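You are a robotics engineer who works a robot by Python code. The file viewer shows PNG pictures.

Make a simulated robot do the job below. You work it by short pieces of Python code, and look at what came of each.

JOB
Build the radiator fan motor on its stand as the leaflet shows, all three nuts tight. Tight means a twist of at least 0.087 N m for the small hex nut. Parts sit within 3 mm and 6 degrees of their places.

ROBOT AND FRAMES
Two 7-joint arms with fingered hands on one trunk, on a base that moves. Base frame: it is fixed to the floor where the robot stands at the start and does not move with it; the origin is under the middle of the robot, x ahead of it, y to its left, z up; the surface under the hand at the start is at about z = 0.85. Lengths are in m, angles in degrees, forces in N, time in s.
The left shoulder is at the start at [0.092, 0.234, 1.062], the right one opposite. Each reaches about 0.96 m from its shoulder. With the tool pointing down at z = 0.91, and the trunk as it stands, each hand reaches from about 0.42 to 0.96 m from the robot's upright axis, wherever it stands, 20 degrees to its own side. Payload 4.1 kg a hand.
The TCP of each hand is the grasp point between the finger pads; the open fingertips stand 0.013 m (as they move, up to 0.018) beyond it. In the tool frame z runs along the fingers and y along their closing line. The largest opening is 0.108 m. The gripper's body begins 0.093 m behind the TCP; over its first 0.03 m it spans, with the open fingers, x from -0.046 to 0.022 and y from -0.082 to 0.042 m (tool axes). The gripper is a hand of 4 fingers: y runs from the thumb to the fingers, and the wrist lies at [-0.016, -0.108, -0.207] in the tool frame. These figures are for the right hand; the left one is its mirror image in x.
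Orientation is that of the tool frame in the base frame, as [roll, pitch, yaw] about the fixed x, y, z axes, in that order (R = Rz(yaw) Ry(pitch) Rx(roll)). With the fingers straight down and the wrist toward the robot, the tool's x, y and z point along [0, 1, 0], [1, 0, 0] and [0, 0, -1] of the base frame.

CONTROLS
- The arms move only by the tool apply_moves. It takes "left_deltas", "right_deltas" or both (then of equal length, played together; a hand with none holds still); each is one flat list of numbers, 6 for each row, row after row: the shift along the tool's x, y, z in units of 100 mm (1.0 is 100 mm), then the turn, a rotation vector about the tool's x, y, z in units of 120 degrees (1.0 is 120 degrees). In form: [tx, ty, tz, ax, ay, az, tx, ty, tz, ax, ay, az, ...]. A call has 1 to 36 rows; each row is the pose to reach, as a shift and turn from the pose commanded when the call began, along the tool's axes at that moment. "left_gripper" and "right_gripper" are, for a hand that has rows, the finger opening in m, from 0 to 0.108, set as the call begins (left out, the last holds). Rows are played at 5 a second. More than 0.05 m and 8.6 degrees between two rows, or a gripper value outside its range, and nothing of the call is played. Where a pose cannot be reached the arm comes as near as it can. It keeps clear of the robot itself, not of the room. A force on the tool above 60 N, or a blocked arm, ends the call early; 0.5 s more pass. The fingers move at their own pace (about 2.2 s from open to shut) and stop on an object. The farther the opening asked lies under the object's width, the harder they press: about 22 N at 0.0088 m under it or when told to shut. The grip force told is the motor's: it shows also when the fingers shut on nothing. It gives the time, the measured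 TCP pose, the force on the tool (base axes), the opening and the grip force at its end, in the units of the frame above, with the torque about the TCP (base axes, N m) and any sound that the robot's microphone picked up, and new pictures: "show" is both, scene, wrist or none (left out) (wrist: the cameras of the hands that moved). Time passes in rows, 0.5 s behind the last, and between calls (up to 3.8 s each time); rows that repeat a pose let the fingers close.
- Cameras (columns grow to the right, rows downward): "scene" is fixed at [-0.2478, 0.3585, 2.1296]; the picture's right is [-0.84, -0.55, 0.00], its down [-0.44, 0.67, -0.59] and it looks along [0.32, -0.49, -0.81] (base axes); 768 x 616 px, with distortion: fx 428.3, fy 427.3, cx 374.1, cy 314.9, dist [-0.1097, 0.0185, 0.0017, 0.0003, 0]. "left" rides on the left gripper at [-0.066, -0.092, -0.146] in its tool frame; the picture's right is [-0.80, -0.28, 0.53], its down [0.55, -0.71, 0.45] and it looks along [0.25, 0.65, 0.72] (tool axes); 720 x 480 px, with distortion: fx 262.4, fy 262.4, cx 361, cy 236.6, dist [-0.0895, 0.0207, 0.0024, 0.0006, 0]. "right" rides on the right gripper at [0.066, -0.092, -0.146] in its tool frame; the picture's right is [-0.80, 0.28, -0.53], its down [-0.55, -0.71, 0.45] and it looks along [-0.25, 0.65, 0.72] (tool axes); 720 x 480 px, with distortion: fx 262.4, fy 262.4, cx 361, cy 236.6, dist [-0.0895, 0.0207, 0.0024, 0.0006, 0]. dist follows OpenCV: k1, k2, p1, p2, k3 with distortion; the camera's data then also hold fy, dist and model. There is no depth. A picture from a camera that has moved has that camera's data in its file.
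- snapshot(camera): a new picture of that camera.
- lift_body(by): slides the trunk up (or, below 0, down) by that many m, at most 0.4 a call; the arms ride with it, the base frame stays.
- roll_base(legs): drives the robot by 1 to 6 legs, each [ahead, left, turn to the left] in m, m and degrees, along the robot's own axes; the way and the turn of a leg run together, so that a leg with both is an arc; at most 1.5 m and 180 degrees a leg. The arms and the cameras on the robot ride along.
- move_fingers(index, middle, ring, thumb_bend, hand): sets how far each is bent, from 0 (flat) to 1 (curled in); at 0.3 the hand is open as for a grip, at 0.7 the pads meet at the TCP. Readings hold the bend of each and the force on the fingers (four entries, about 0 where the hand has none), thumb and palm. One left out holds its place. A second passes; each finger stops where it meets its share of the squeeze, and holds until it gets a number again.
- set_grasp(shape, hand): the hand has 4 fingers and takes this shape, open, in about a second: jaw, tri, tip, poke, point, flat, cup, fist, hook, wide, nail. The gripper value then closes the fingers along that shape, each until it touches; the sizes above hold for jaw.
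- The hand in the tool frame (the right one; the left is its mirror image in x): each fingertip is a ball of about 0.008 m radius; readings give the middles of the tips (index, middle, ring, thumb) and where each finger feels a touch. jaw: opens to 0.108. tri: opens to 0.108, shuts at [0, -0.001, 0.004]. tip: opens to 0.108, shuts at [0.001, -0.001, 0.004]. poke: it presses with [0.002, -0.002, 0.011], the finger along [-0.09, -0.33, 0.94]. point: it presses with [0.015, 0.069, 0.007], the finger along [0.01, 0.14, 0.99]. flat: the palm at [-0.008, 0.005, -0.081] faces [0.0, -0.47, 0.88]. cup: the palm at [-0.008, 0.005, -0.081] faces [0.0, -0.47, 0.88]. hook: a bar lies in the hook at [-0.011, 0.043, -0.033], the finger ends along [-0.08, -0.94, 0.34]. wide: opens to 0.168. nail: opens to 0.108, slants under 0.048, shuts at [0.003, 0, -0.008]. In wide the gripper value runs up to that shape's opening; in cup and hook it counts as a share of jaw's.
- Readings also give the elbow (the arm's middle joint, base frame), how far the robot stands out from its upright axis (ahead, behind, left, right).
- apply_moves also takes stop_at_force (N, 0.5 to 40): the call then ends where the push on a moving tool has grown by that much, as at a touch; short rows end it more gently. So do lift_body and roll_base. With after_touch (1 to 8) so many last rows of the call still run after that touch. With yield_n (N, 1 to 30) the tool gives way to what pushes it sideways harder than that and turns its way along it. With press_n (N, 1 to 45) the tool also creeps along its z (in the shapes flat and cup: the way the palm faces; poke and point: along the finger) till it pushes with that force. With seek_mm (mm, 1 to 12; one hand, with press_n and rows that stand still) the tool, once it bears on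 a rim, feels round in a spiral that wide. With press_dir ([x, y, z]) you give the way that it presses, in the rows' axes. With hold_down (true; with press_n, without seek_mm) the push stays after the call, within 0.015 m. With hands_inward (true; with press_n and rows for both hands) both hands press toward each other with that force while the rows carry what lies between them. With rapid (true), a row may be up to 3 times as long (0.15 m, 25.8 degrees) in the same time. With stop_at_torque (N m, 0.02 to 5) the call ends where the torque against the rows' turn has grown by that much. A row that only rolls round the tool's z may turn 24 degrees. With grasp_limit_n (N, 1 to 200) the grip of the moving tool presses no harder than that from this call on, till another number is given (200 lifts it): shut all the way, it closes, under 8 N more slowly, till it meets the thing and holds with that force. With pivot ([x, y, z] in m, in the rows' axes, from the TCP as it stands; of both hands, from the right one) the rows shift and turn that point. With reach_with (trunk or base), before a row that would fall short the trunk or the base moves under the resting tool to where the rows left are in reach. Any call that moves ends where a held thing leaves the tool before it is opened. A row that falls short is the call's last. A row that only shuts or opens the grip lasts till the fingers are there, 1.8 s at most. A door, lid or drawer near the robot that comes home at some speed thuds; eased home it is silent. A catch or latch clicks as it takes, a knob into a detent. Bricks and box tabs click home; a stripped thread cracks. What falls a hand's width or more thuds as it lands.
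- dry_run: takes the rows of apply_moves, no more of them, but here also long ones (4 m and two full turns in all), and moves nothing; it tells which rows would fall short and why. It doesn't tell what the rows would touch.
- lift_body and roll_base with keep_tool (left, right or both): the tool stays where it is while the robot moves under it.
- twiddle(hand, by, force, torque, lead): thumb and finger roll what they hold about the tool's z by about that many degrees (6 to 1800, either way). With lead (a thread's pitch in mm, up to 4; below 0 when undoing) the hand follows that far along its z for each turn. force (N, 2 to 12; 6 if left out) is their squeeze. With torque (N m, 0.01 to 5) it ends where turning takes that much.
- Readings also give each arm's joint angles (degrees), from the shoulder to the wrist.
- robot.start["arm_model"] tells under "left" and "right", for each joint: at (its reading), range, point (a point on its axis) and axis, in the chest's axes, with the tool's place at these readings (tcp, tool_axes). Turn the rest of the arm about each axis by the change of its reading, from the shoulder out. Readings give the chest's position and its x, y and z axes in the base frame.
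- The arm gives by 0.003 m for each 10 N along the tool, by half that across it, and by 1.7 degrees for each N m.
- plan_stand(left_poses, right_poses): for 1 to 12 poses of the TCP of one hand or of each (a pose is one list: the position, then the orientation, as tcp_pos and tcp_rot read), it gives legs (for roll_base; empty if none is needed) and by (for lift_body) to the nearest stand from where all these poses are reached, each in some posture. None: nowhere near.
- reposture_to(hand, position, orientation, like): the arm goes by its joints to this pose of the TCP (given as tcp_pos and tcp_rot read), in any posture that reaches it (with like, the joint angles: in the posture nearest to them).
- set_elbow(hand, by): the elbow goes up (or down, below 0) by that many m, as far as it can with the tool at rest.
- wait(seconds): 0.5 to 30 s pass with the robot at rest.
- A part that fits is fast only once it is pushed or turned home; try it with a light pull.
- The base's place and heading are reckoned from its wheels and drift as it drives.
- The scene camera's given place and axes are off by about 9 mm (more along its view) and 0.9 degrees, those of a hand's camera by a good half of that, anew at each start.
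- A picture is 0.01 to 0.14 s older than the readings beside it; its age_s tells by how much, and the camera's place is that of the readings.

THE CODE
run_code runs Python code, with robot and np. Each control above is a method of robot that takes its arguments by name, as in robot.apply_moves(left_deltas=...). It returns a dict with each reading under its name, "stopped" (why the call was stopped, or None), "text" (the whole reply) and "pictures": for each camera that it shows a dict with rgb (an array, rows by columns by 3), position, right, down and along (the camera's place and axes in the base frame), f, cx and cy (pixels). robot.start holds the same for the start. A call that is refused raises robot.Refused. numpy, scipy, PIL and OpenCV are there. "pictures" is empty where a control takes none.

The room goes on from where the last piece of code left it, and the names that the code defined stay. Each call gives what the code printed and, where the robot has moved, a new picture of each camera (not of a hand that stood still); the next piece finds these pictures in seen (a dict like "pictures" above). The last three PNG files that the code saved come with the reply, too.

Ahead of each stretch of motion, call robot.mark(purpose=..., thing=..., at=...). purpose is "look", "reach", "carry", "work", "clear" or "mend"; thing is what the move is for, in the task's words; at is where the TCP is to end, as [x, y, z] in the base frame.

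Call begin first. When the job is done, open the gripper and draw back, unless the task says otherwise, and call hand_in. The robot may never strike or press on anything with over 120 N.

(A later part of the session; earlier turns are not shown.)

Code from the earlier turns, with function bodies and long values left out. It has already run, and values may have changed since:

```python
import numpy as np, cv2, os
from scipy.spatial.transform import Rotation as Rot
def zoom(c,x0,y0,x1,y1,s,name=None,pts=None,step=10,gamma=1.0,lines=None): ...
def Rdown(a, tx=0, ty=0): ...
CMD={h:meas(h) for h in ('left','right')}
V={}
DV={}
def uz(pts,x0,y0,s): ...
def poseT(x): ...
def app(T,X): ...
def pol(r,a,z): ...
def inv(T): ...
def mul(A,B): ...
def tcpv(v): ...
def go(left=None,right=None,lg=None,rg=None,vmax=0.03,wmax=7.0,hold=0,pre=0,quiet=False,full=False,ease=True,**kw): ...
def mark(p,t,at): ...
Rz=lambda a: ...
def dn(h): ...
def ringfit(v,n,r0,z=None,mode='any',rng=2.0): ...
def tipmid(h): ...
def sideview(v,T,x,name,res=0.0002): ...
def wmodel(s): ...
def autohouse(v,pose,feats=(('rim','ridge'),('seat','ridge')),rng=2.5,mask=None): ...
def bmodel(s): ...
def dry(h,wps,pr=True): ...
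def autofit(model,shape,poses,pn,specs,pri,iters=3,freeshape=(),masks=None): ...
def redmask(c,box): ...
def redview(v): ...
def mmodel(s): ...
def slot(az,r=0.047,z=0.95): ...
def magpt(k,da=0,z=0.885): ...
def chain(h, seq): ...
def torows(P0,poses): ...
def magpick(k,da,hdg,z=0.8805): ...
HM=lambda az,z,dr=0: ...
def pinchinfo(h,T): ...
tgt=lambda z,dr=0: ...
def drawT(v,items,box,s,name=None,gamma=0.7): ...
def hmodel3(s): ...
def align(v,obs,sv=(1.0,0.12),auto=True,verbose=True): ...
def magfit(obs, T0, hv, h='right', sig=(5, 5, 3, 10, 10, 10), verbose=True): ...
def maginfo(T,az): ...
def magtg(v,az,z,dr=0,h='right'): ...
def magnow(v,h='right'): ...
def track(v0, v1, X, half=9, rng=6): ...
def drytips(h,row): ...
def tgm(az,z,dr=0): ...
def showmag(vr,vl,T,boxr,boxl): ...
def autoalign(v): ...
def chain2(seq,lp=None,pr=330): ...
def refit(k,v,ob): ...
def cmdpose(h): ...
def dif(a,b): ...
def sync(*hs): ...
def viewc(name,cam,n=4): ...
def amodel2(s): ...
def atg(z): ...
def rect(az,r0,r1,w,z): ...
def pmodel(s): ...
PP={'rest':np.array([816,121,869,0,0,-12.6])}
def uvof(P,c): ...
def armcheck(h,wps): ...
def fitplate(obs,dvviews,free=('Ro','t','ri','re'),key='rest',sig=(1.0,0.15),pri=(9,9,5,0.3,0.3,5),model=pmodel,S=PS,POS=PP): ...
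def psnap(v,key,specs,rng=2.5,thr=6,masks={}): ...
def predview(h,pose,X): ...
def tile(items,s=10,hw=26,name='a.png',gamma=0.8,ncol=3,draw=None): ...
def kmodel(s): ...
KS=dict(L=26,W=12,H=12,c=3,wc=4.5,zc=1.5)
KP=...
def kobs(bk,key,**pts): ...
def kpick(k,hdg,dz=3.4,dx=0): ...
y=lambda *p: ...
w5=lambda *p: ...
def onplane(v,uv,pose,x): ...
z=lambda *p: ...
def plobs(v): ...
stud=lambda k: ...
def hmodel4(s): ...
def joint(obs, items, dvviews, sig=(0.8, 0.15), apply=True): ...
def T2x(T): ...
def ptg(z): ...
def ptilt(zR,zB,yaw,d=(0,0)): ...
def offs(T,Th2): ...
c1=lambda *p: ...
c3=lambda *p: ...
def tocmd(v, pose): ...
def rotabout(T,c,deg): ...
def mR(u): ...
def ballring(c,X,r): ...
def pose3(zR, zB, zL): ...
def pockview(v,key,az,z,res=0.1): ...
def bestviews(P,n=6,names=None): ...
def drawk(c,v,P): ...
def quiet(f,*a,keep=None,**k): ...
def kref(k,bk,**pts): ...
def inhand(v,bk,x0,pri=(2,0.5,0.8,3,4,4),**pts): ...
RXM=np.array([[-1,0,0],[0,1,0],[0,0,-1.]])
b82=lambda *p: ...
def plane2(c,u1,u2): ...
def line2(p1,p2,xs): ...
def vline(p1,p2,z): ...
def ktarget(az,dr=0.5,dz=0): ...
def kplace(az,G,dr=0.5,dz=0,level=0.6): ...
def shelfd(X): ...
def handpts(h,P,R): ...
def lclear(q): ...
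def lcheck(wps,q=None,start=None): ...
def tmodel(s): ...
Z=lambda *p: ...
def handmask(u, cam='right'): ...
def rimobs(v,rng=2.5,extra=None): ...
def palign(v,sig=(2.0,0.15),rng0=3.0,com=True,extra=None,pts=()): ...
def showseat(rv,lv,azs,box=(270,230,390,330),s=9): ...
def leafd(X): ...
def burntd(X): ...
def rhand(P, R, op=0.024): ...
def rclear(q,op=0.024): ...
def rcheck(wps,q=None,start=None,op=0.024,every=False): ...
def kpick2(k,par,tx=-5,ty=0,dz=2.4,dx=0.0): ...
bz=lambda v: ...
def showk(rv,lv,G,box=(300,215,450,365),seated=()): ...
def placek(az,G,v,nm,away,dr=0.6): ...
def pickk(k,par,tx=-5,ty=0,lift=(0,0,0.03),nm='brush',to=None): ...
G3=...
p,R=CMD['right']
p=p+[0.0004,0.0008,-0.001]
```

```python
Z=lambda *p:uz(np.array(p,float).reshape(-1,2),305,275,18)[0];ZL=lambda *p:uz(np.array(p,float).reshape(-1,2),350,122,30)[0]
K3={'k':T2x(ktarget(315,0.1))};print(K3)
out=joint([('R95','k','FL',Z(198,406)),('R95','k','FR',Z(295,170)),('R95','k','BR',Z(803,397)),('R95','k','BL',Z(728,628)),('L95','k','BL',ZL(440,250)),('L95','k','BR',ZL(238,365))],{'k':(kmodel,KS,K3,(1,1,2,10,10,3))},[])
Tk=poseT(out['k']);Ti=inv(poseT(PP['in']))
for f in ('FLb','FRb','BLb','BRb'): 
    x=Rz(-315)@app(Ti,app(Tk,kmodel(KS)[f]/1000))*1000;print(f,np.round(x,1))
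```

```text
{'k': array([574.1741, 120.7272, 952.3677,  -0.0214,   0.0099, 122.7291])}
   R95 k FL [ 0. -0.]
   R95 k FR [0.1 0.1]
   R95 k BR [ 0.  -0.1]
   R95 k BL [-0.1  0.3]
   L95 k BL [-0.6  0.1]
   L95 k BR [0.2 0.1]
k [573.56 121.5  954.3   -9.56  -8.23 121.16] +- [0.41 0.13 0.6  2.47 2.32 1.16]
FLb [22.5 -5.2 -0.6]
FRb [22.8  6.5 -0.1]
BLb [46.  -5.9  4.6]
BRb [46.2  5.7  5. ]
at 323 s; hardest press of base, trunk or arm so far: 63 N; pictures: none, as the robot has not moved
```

```python
Tp=poseT(PP['in']);R=CMD['right'][1]
def over(r_,z,az=315): return tocmd('R94',(app(Tp,pol(r_,az,z)/1000)-R@np.array([0.0012,-0.0008,0.012]),R))[0]
mark('mend','brush 3',over(40.5,11.6))
r=go(right=[(over(41.3,22),R),(over(41.3,17),R)],rg=0.0,vmax=0.008,pre=1)
r=go(right=[(over(41.2,15.5),R),(over(40.4,14),R),(over(40.2,9.5),R)],vmax=0.002,stop_at_force=4,full=True)
sync('right');print((CMD['right'][0]-over(40.2,11.6))*1000)
c=viewc('R96','right');c2=viewc('L96','left');DV['L96']=DV['L86'].copy();palign('R96')
showseat('R96','L96',[45,225,315],box=(255,225,385,345),s=8)
```

```text
t 325.3 stopped: None
  > right joints allow a turn about the tool's z of: [350.0, -30.0]
  > hardest press of base, trunk or arm so far: 63 N
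  > stops so far: 1
right [0.5808, 0.1135, 0.9696] [177.0, 0.3, 119.5] F [0.5, 0.3, 0.1] T [0.01, 0.0, -0.02] open 0.0 grip 6.8
   meas-cmd mm [ 1.2  0.9 -0.4] deg [0.11 0.1  0.  ] meanF None touch None
t 327.3 stopped: stopped in row 5 (right hand): the force on the tool changed by as much as was asked; the commanded pose now lies on the row's line, as far along as the tool got
  > right joints allow a turn about the tool's z of: [350.0, -30.0]
  > hardest press of base, trunk or arm so far: 63 N
  > stops so far: 1
  > stopped in row 5 (right hand): the force on the tool changed by as much as was asked; the commanded pose now lies on the row's line, as far along as the tool got
right [0.5788, 0.1147, 0.964] [177.0, 0.3, 119.5] F [-1.1, 0.0, 1.7] T [-0.02, -0.01, 0.0] open 0.0 grip 6.6
   tips [[0.0013, 0.0051, 0.0052], [-0.009, -0.0026, -0.0641], [-0.0268, -0.0052, -0.0708], [0.0008, -0.0068, 0.0025]] ff [0.0, 0.0, 0.1, 0.1, 0.0, 0.0] bend [0.7, 1.0, 1.0, 0.7] 
   q [110.6, 31.5, -97.7, 97.0, -109.1, 48.7, -106.9] elbow [0.4476, -0.2528, 1.317]
   meas-cmd mm [0. 0. 0.] deg [0. 0. 0.] meanF None touch None
[ 0.0342 -0.0314 -0.3695]
  n 51 rms 0.27 med 0.18;  n 60 rms 0.32 med 0.21;R96 [-0.1   0.55 -0.44  0.17  0.02  0.  ]
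at 327 s; hardest press of base, trunk or arm so far: 63 N; pictures: scene, right, a.png, b.png
```

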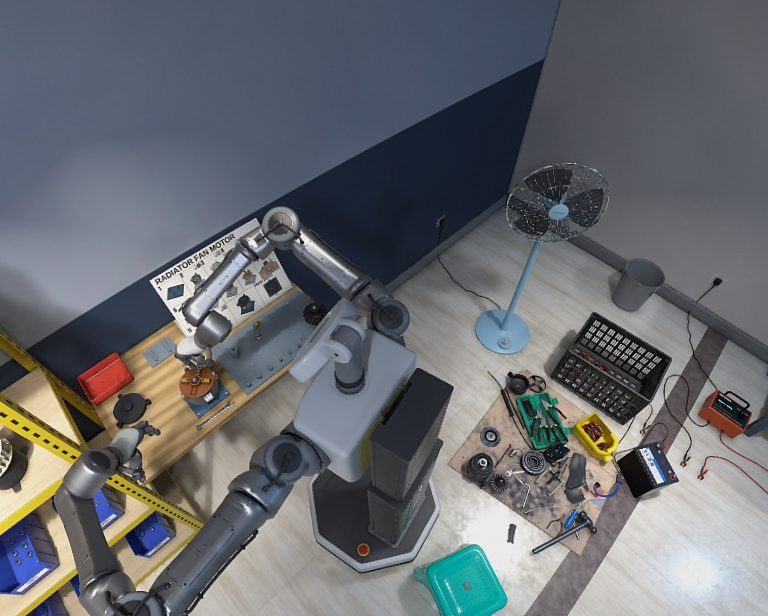

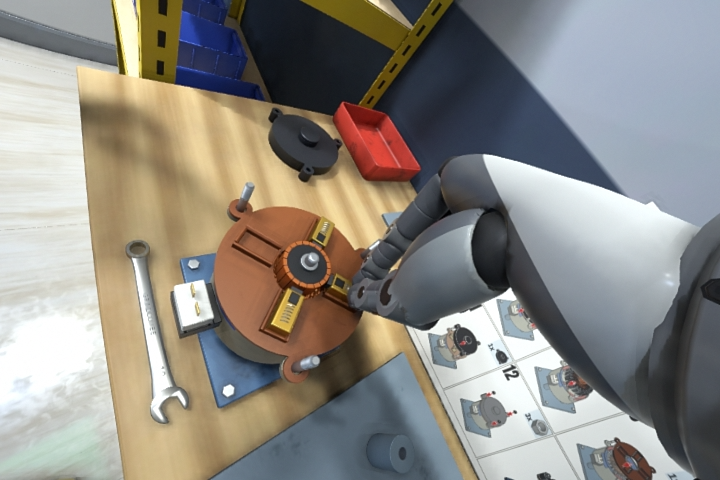

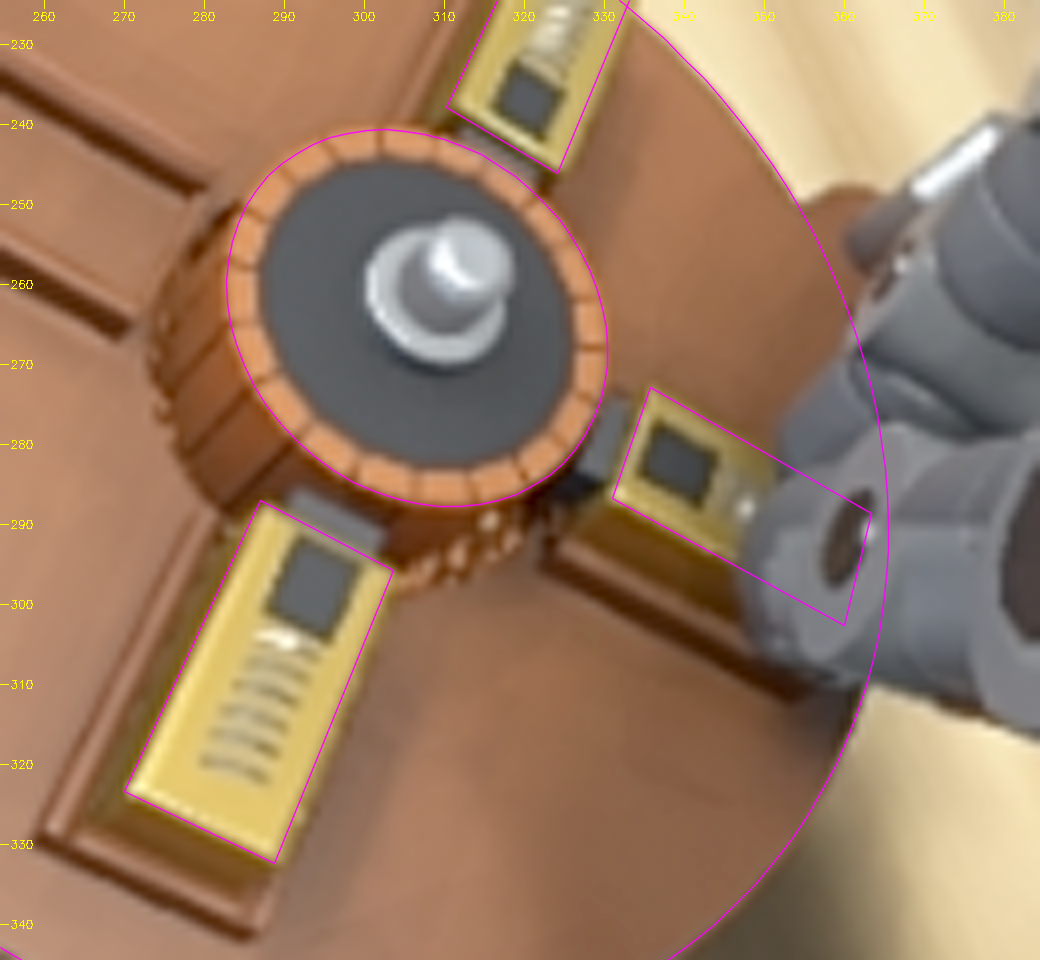

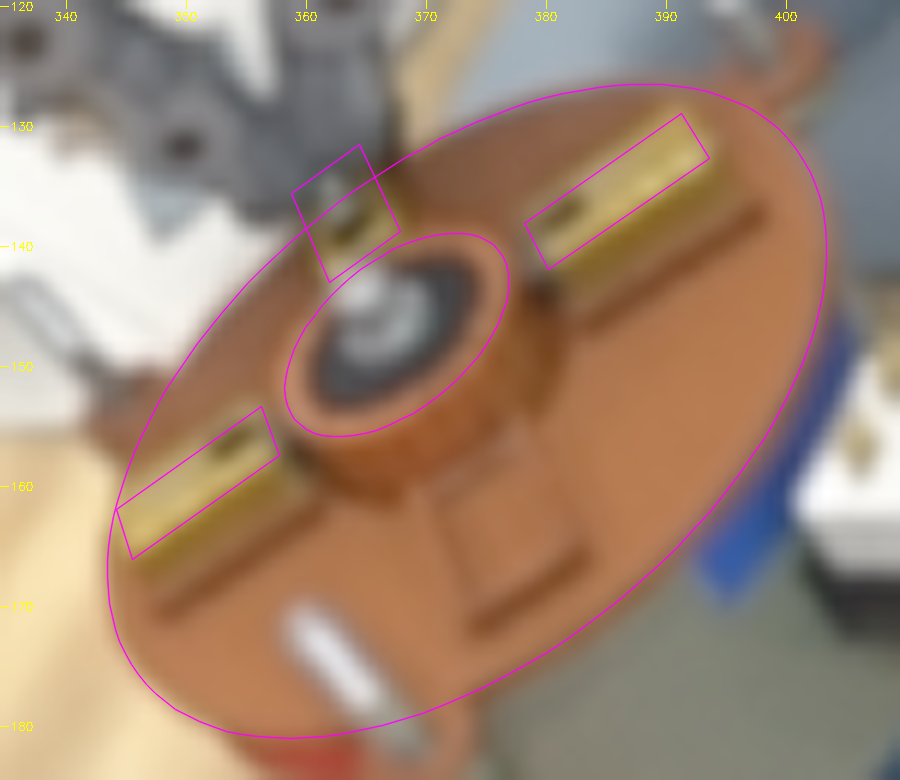

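```python
pk,Rk=kpick2('br2',1,dz=1.4);print(pk);p,R=CMD['right']
w=[(p+[0,-0.002,0.025],R),(np.array([0.585,0.03,0.995]),Rdown(20,-4)),(pk+[-0.003,0.02,0.07],Rk),(pk+[-0.002,0.0,0.028],Rk)]
rcheck(w+[(pk,Rk)]);dry('right',w)
mark('reach','brush 4',pk)
r=go(right=w,rg=0.024,vmax=0.035,wmax=8,full=True)
c=viewc('R97','right');c2=viewc('L97','left');DV['L97']=DV['L86'].copy()
bk=tile([('R97',KP['br2'][:3]/1000)],s=14,hw=32,name='a.png',ncol=1);tile([('R97',KP['br2'][:3]/1000)],s=8,hw=32,name='b.png',ncol=1,draw=drawk)
drawT('L97',[(kmodel,KS,ktarget(a,0.1),['top']) for a in (45,225,315)],(335,120,410,185),12,'c.png');
```

```text
[ 0.5976 -0.152   0.8698]
min clear: hand-leaflet 0.025 arm-leaflet 0.152 burnt 0.087 [  99.   56. -107.  115. -133.   58.  -79.]
every row is in reach
t 330.2 stopped: None
  > right joints allow a turn about the tool's z of: [300.0, -50.0]
  > hardest press of base, trunk or arm so far: 63 N
  > stops so far: 1
right [0.5959, -0.1502, 0.8981] [175.1, -0.1, 89.8] F [-0.5, 0.9, 0.7] T [-0.05, 0.0, 0.0] open 0.0227 grip 0.1
   tips [[0.0, 0.0206, 0.0048], [-0.0087, -0.004, -0.0508], [-0.0277, -0.0081, -0.0596], [-0.0008, -0.0201, 0.0031]] ff [0.0, 0.0, 0.1, 0.1, 0.0, 0.0] bend [0.6, 0.93, 0.95, 0.61] 
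   q [102.0, 57.3, -106.7, 116.4, -129.4, 58.2, -81.2] elbow [0.3979, -0.4296, 1.2903]
   meas-cmd mm [0.3 1.8 0.3] deg [0.1  0.1  0.24] meanF None touch None
at 330 s; hardest press of base, trunk or arm so far: 63 N; pictures: scene, right, a.png, b.png, c.png
```

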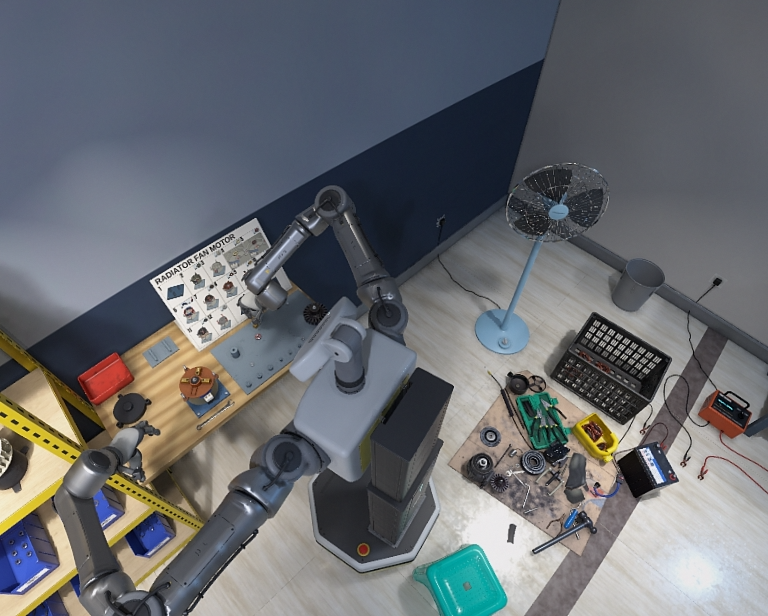

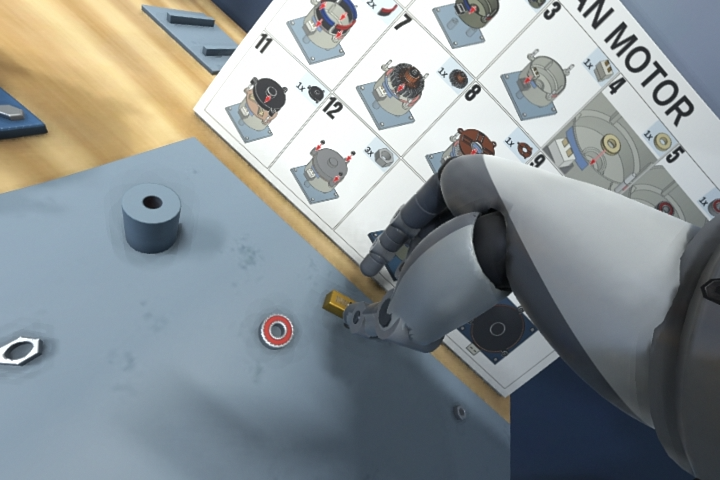

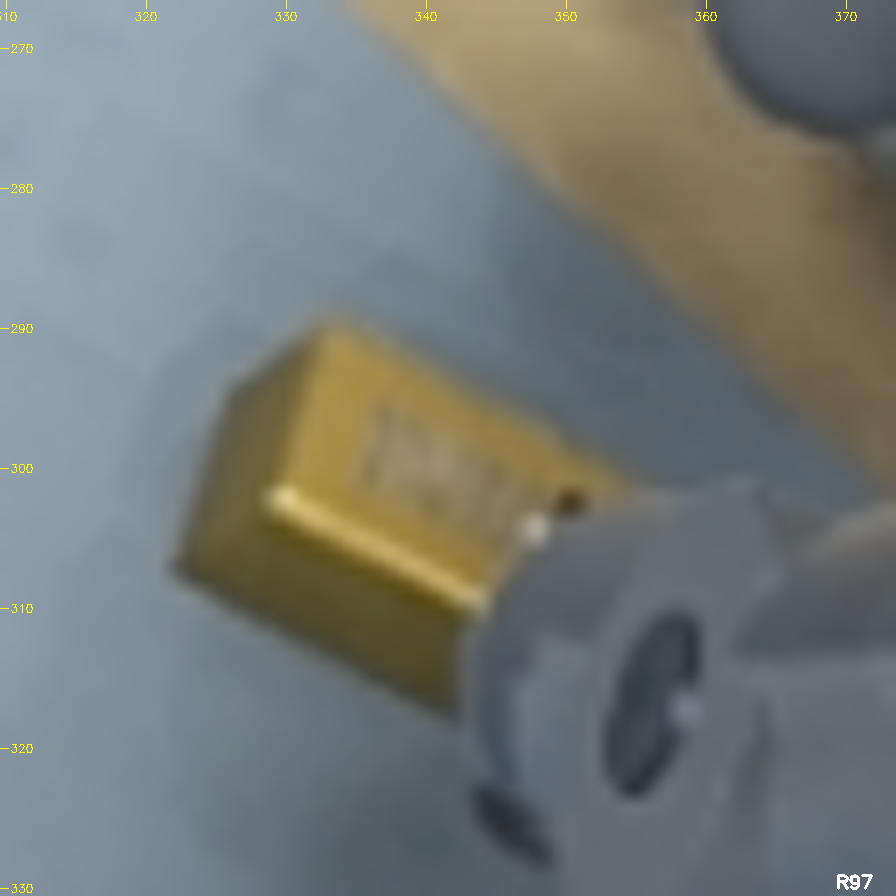

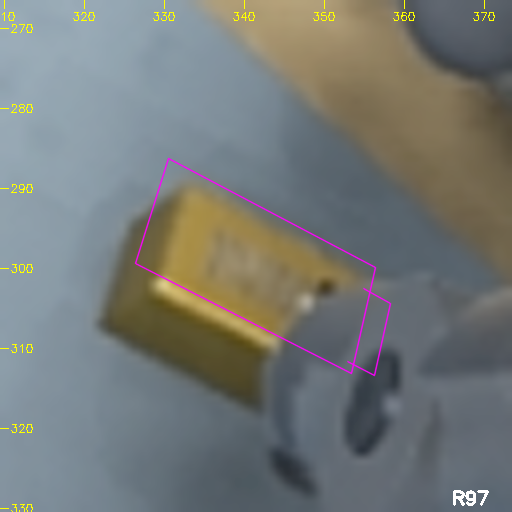

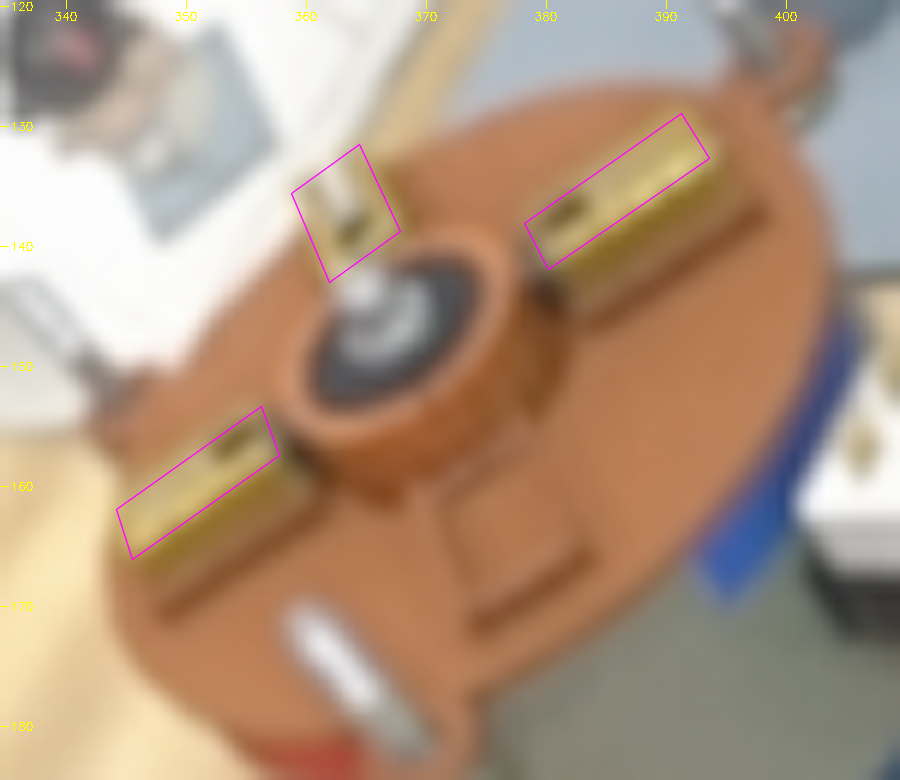

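```python
kref('br2',bk,BL=(328,310),BR=(268,505),BRb=(170,570),BLb=(229,388),top=[(620,466),(478,612)],bot=(455,724))
pickk('br2',1,lift=np.array([-0.004,0.002,0.04]),nm='brush 4',to=[0.540,0.174,0.955])
c=viewc('R98','right');zoom(c,325,250,397,322,12,'a.png',gamma=0.7);
```

```text
br2 [ 595.76 -152.63  867.23   -0.     -0.01  -87.09] +- [0.28 0.19 0.4  0.02 0.02 0.67]
shift [-1.2  -2.44  0.08  0.   -0.   -0.65]
[ 0.5964 -0.1547  0.8699]
t 331.9 stopped: None
  > right joints allow a turn about the tool's z of: [300.0, -120.0]
  > hardest press of base, trunk or arm so far: 63 N
  > stops so far: 1
right [0.5969, -0.1555, 0.8715] [175.2, 0.1, 89.3] F [-1.2, 0.1, 1.5] T [-0.05, 0.04, 0.0] open 0.0227 grip 0.1
   meas-cmd mm [ 0.5 -0.8  1.6] deg [-0.1   0.2   0.39] meanF None touch [None, None, None, [0.0032, -0.0245, 0.0135]]
short by [0. 0. 0.]
t 333.8 stopped: None
  > right joints allow a turn about the tool's z of: [300.0, -120.0]
  > hardest press of base, trunk or arm so far: 63 N
  > stops so far: 1
right [0.5958, -0.1536, 0.8708] [175.2, 0.1, 89.3] F [0.0, 0.0, 0.0] T [0.0, 0.03, 0.0] open 0.007 grip 7.0
   tips [[0.0006, 0.0094, 0.0047], [-0.0093, -0.0046, -0.0606], [-0.0269, -0.0057, -0.0692], [0.0008, -0.0137, 0.0034]] ff [6.4, 0.1, 0.1, 0.1, 6.4, 0.1] bend [0.68, 0.99, 1.0, 0.65] 
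   q [99.4, 55.5, -107.8, 115.8, -133.2, 58.3, -78.1] elbow [0.4099, -0.4251, 1.2764]
   meas-cmd mm [-0.6  1.1  0.9] deg [-0.1   0.2   0.39] meanF [-0.06, 0.12, 0.63] touch [[0.0007, 0.004, 0.0045], None, None, [0.0001, -0.0078, 0.0034]]
t 335.3 stopped: None
  > right joints allow a turn about the tool's z of: [300.0, -40.0]
  > hardest press of base, trunk or arm so far: 63 N
  > stops so far: 1
right [0.5935, -0.1533, 0.9105] [175.1, 0.0, 89.2] F [-0.1, 0.3, -0.4] T [0.01, 0.0, -0.04] open 0.007 grip 6.7
   tips [[0.0006, 0.0094, 0.0047], [-0.009, -0.0028, -0.0625], [-0.0263, -0.0044, -0.071], [0.0008, -0.0137, 0.0034]] ff [6.5, 0.0, 0.1, 0.0, 6.5, 0.0] bend [0.68, 1.0, 1.0, 0.65] 
   q [103.6, 58.1, -106.8, 117.4, -127.9, 58.8, -81.3] elbow [0.3932, -0.4299, 1.2998]
   meas-cmd mm [ 1.1 -0.6  0.6] deg [0.   0.1  0.29] meanF None touch [[0.0013, 0.0043, 0.0039], None, None, [0.0003, -0.0079, 0.0031]]
at 335 s; hardest press of base, trunk or arm so far: 63 N; pictures: scene, right, a.png
```

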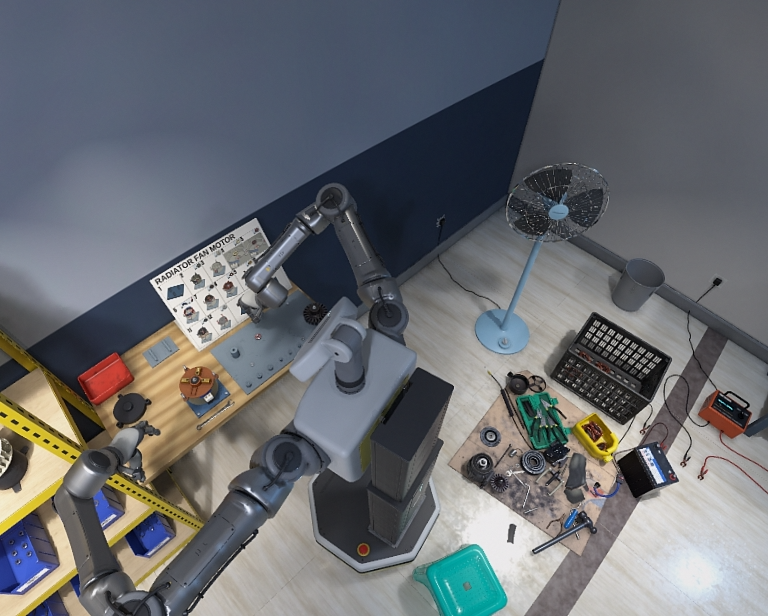

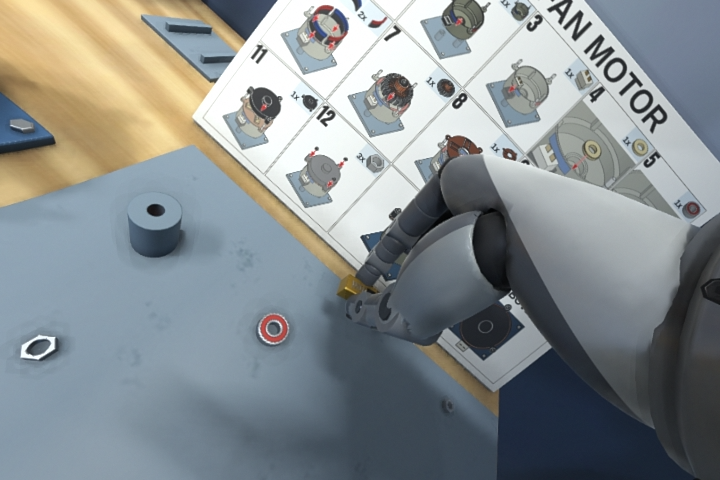

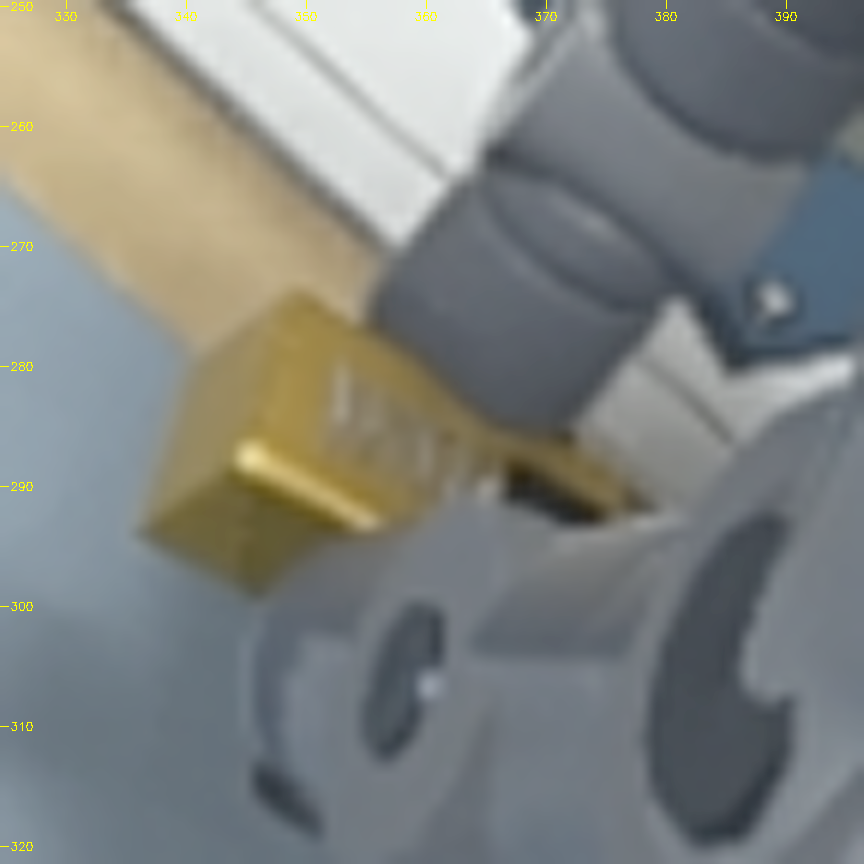

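```python
G4=inhand('R98',bz('R98'),(np.array([0.002,-0.0017,0.0024]),Rot.from_rotvec([np.radians(4),0,np.radians(-4)]).as_matrix()@RXM),pri=(2,0.5,0.8,5,4,4),BL=(295,282),BR=(243,462),FL=(628,483),BRb=(135,535),BLb=(190,364));print(G4[0]*1000)
pp,Rp,h=kplace(135,G4,dr=0.35,level=0.8);print(pp,h,np.round(Rp[:,2],3))
wr=[(np.array([0.58,-0.11,0.97]),Rdown(3,-4)),(np.array([0.555,0.06,1.005]),Rdown(20,-4)),(pp+[0,-0.008,0.042],Rp),(pp+[0,0,0.014],Rp)]
rcheck(wr);dry('right',wr+[(pp,Rp)])
r=go(right=wr,vmax=0.035,wmax=8,full=True)
c=viewc('R99','right');c2=viewc('L99','left');DV['L99']=DV['L86'].copy()
palign('R99');showk('R99','L99',G4)
```

```text
res [-0.1  0.5  0.  -0.2 -0.  -0.1  0.2 -0.2 -0.   0. ] d [ 0.16 -0.18 -0.02 -0.28  0.7   0.71]
[ 2.1621 -1.8845  2.3792]
[0.5411 0.1752 0.9548] 29.43343225904739 [ 0.049  0.018 -0.999]
min clear: hand-leaflet 0.061 arm-leaflet 0.188 burnt 0.128 [ 113.   23.  -95.   94. -109.   53. -102.]
every row is in reach
t 338.6 stopped: None
  > right joints allow a turn about the tool's z of: [340.0, -40.0]
  > hardest press of base, trunk or arm so far: 63 N
  > stops so far: 1
right [0.5417, 0.177, 0.9691] [177.0, 0.8, 119.3] F [0.1, 0.6, -0.6] T [0.0, -0.01, 0.04] open 0.007 grip 7.1
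   tips [[0.0006, 0.0094, 0.0047], [-0.009, -0.0028, -0.0625], [-0.0263, -0.0044, -0.071], [0.0008, -0.0137, 0.0034]] ff [6.3, 0.0, 0.0, 0.0, 6.3, 0.0] bend [0.68, 1.0, 1.0, 0.65] 
   q [113.6, 22.9, -95.1, 94.8, -108.9, 53.5, -100.8] elbow [0.4428, -0.1897, 1.3238]
   meas-cmd mm [0.6 1.8 0.3] deg [-0.24 -0.19 -0.1 ] meanF None touch [[0.0012, 0.0037, 0.0034], None, None, [0.0001, -0.0083, 0.0035]]
  n 26 rms 0.08 med 0.09;R99 [-0.16  1.75 -0.69 -0.    0.    0.  ]
at 339 s; hardest press of base, trunk or arm so far: 63 N; pictures: scene, right, a.png, b.png
```

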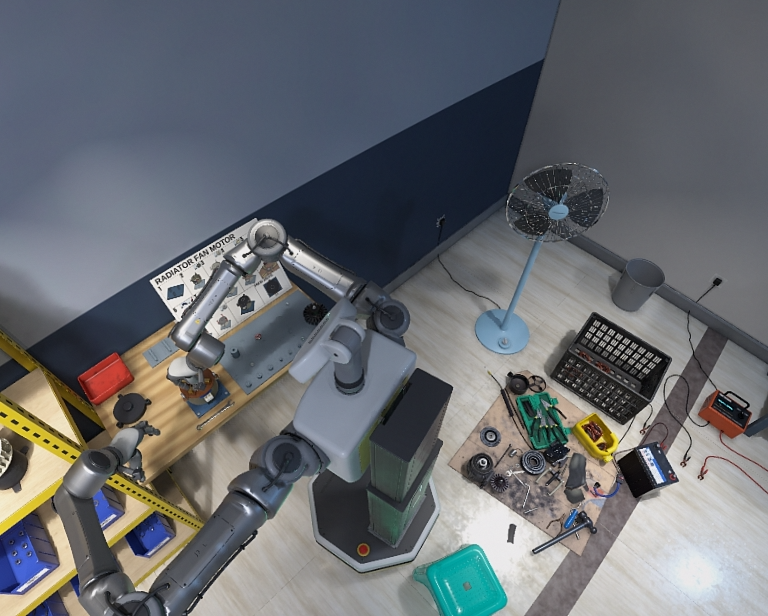

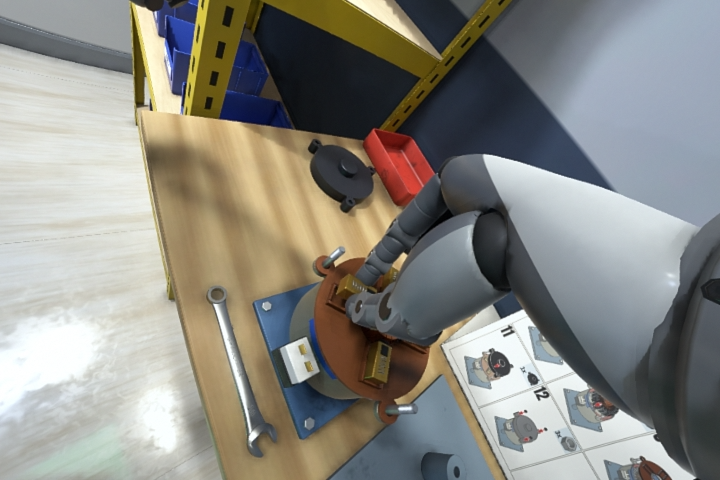

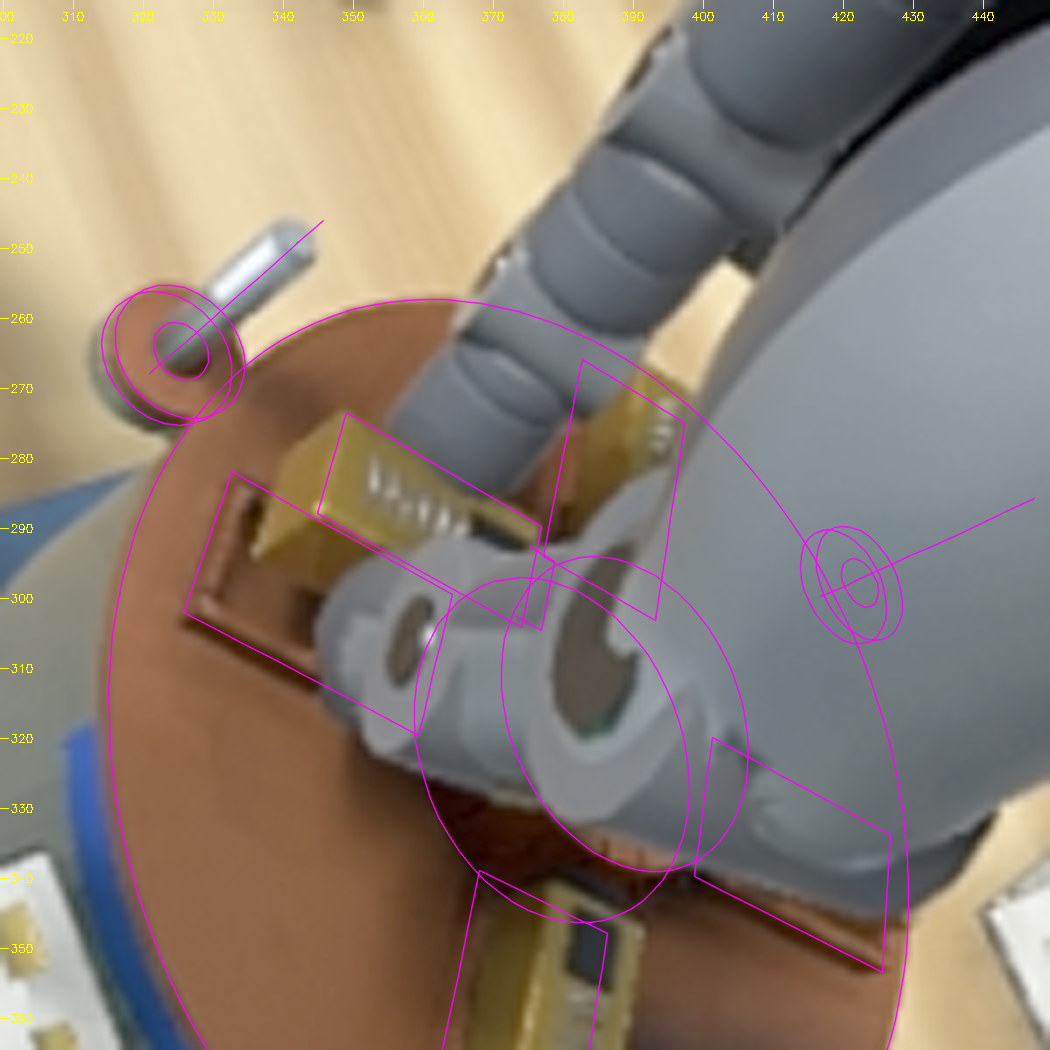

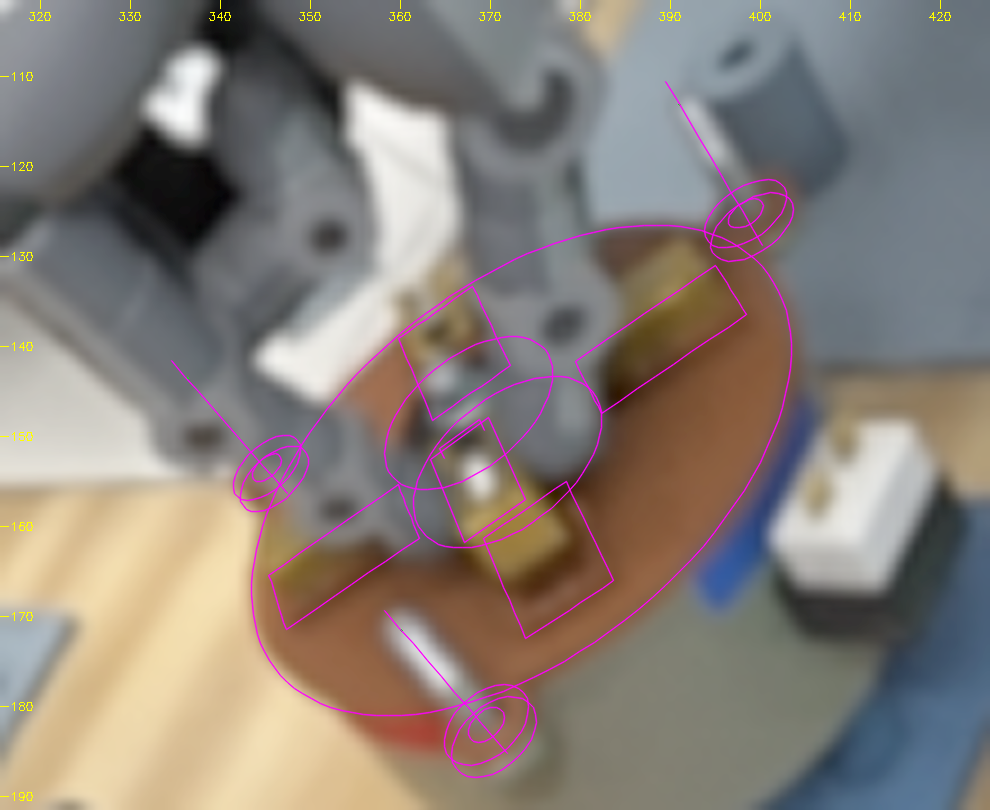

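```python
pp,Rp,h=kplace(135,G4,dr=0.5,level=0.8)
pc=pp-0.6*DV['R99'][:3]/1000
r=go(right=[(pc+[0,0,0.007],Rp)],vmax=0.003,stop_at_force=3)
c=viewc('R100','right');c2=viewc('L100','left');DV['L100']=DV['L86'].copy()
palign('R100');showk('R100','L100',G4)
def kerr(v,G,az):
    Tk=mul(tcpv(v),G);Ti=inv(poseT(PP['in']))
    for f in ('FLb','FRb','BLb','BRb'): print(f,np.round(Rz(-az)@app(Ti,app(Tk,kmodel(KS)[f]/1000))*1000,1),end=' ')
    print()
kerr('R100',G4,135)
```

```text
t 339.7 stopped: None
  > right joints allow a turn about the tool's z of: [340.0, -40.0]
  > hardest press of base, trunk or arm so far: 63 N
  > stops so far: 1
right [0.5415, 0.1745, 0.9622] [177.0, 0.7, 119.4] F [0.0, 1.0, 0.0] T [-0.03, 0.01, 0.04] open 0.007 grip 7.2
   meas-cmd mm [ 0.4  0.2 -0.1] deg [-0.15 -0.14 -0.  ] meanF None touch [[0.0006, 0.0039, 0.0033], None, None, [-0.0003, -0.0073, 0.0032]]
  n 25 rms 0.06 med 0.01;R100 [-0.13 -0.04 -0.93  0.   -0.   -0.  ]
FLb [20.4 -5.1  6.4] FRb [20.4  6.6  6.5] BLb [44.4 -5.1  6.5] BRb [44.4  6.6  6.6]
at 340 s; hardest press of base, trunk or arm so far: 63 N; pictures: scene, right, a.png, b.png
```

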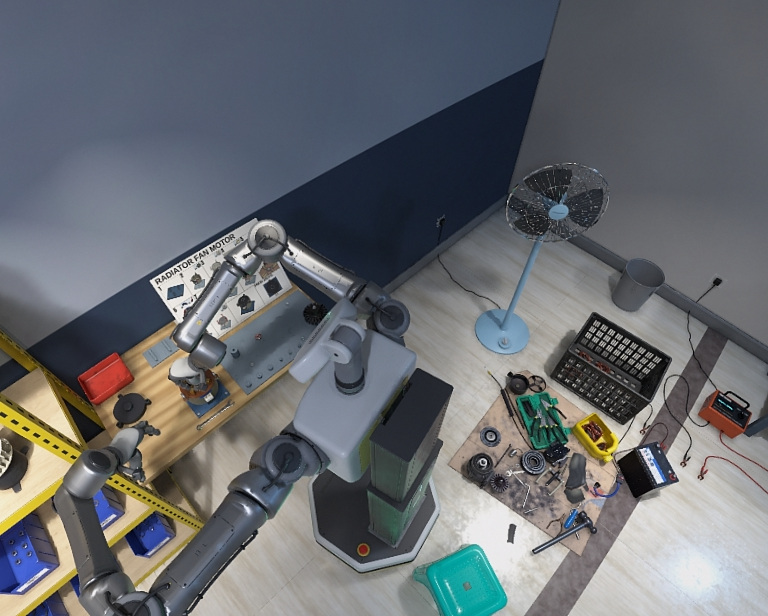

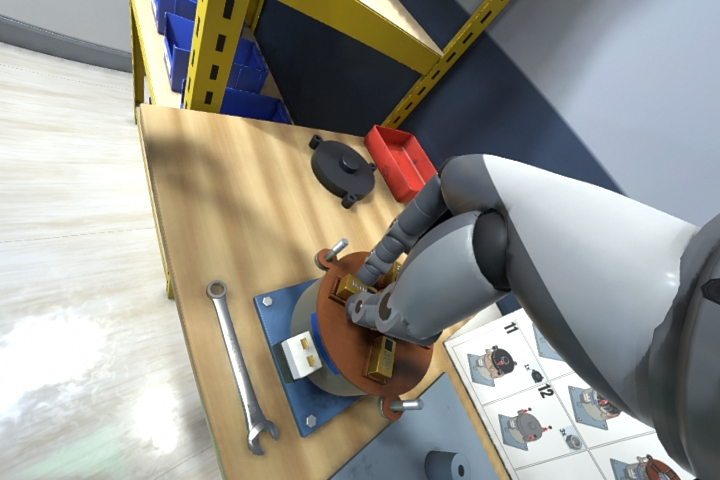

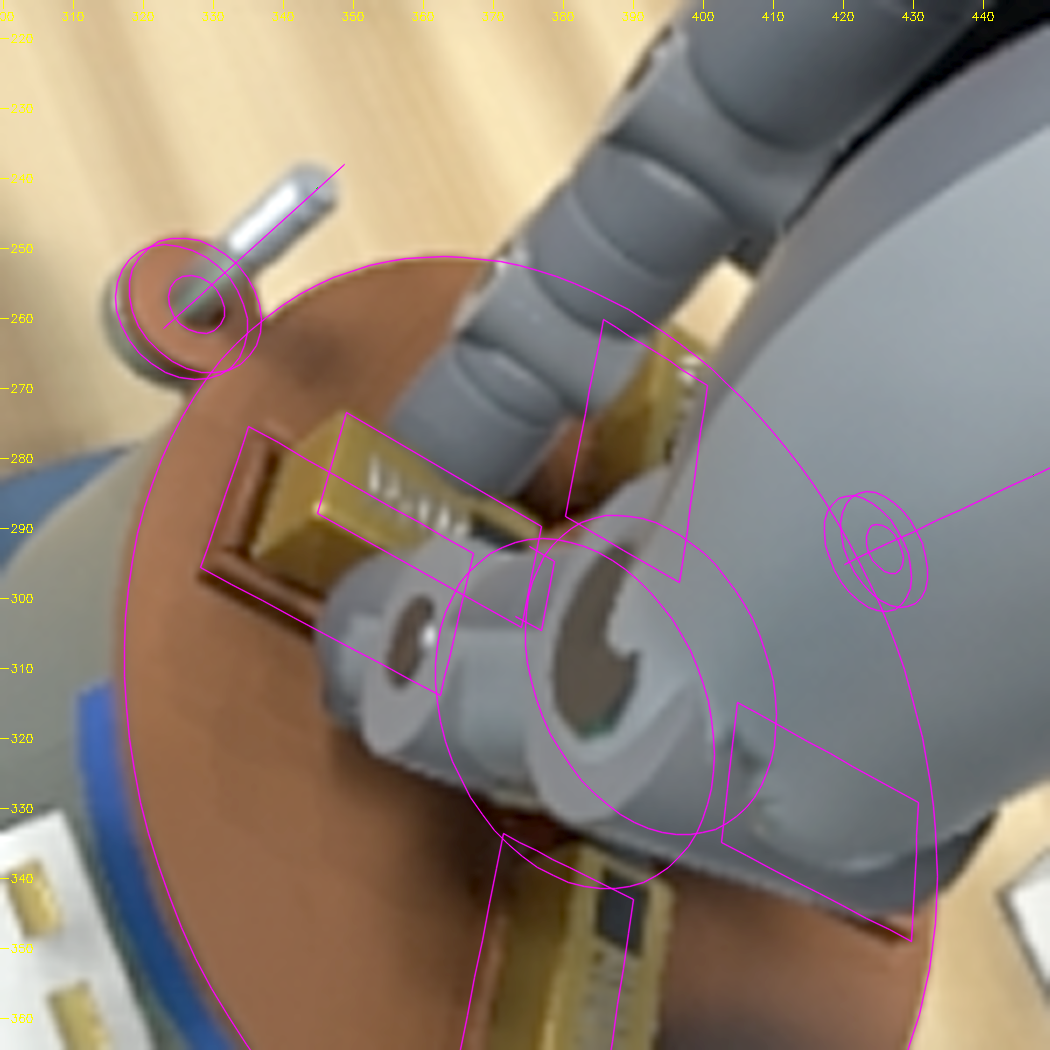

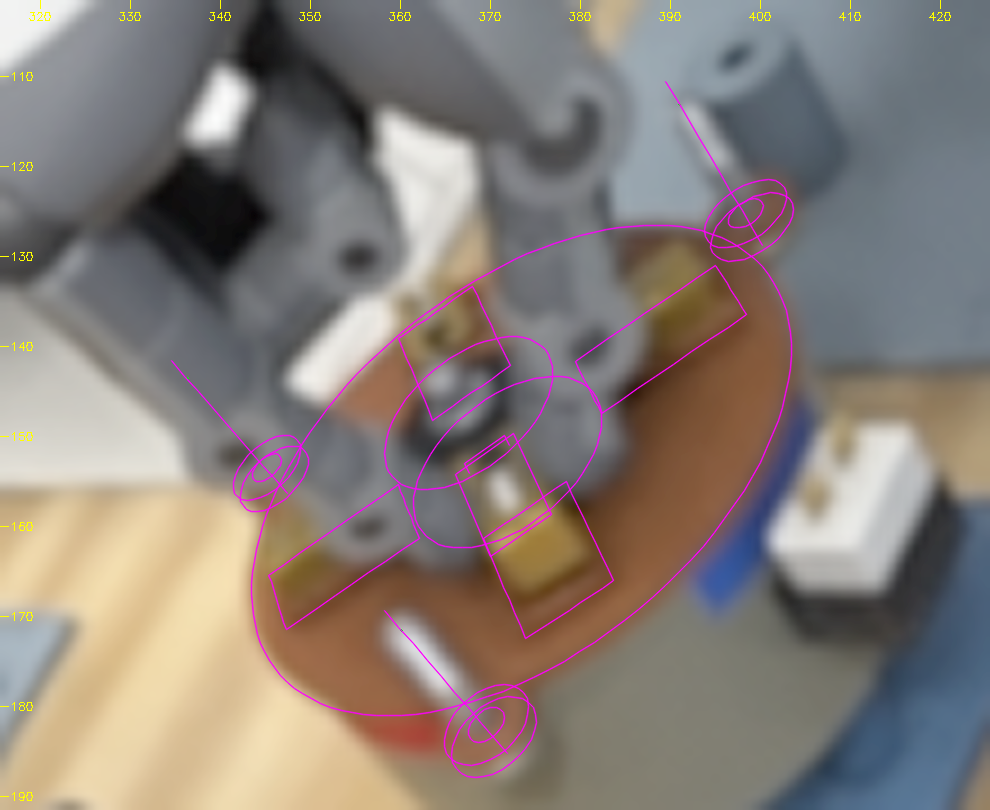

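```python
p,R=CMD['right'];d=Tp[1]@Rz(135)@np.array([0.0005,-0.0006,0])
r=go(right=[(p+d+[0,0,-0.002],R),(p+d+[0,0,-0.0058],R)],vmax=0.002,stop_at_force=3,full=True)
if r['stopped']: sync('right')
print((CMD['right'][0]-p)*1000)
p,R=CMD['right'];mark('clear','brush 4',p+[0,-0.003,0.034])
r=go(right=[(p+[0,0,0.012],R),(p+[0,-0.003,0.034],R)],rg=0.024,pre=2,vmax=0.012)
c=viewc('R101','right');c2=viewc('L101','left');DV['L101']=DV['L86'].copy();palign('R101')
showseat('R101','L101',[45,135,225,315],box=(295,255,435,385),s=8)
```

```text
t 341.0 stopped: None
  > right joints allow a turn about the tool's z of: [340.0, -40.0]
  > hardest press of base, trunk or arm so far: 63 N
  > stops so far: 1
right [0.5426, 0.1757, 0.9571] [177.1, 0.6, 119.2] F [0.9, -0.6, 0.3] T [-0.01, -0.02, 0.0] open 0.0079 grip 7.1
   tips [[0.0022, 0.0067, 0.0045], [-0.009, -0.0028, -0.0625], [-0.0263, -0.0044, -0.071], [-0.0003, -0.0132, 0.0032]] ff [5.8, 0.0, 0.1, 0.1, 5.3, 0.0] bend [0.7, 1.0, 1.0, 0.66] 
   q [112.7, 22.5, -95.7, 95.1, -110.6, 53.2, -99.5] elbow [0.4474, -0.1912, 1.3185]
   meas-cmd mm [1.2 0.7 0.6] deg [-0.11 -0.   -0.2 ] meanF None touch [[0.0016, 0.0036, 0.0046], None, None, [0.0011, -0.0079, 0.0037]]
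[ 0.2344  0.745  -5.8003]
t 343.7 stopped: None
  > right joints allow a turn about the tool's z of: [350.0, -40.0]
  > hardest press of base, trunk or arm so far: 63 N
  > stops so far: 1
right [0.5419, 0.173, 0.9907] [176.9, 0.6, 119.3] F [-0.7, -0.3, 0.1] T [-0.03, 0.0, 0.01] open 0.0256 grip 0.1
   meas-cmd mm [0.5 1.  0.2] deg [-0.02 -0.17 -0.1 ] meanF None touch None
  n 31 rms 0.12 med 0.07;  n 5 rms 0.45 med 0.29;R101 [ 1.4  -0.66 -0.5   0.03 -0.05  0.01]
at 344 s; hardest press of base, trunk or arm so far: 63 N; pictures: scene, right, a.png, b.png
```

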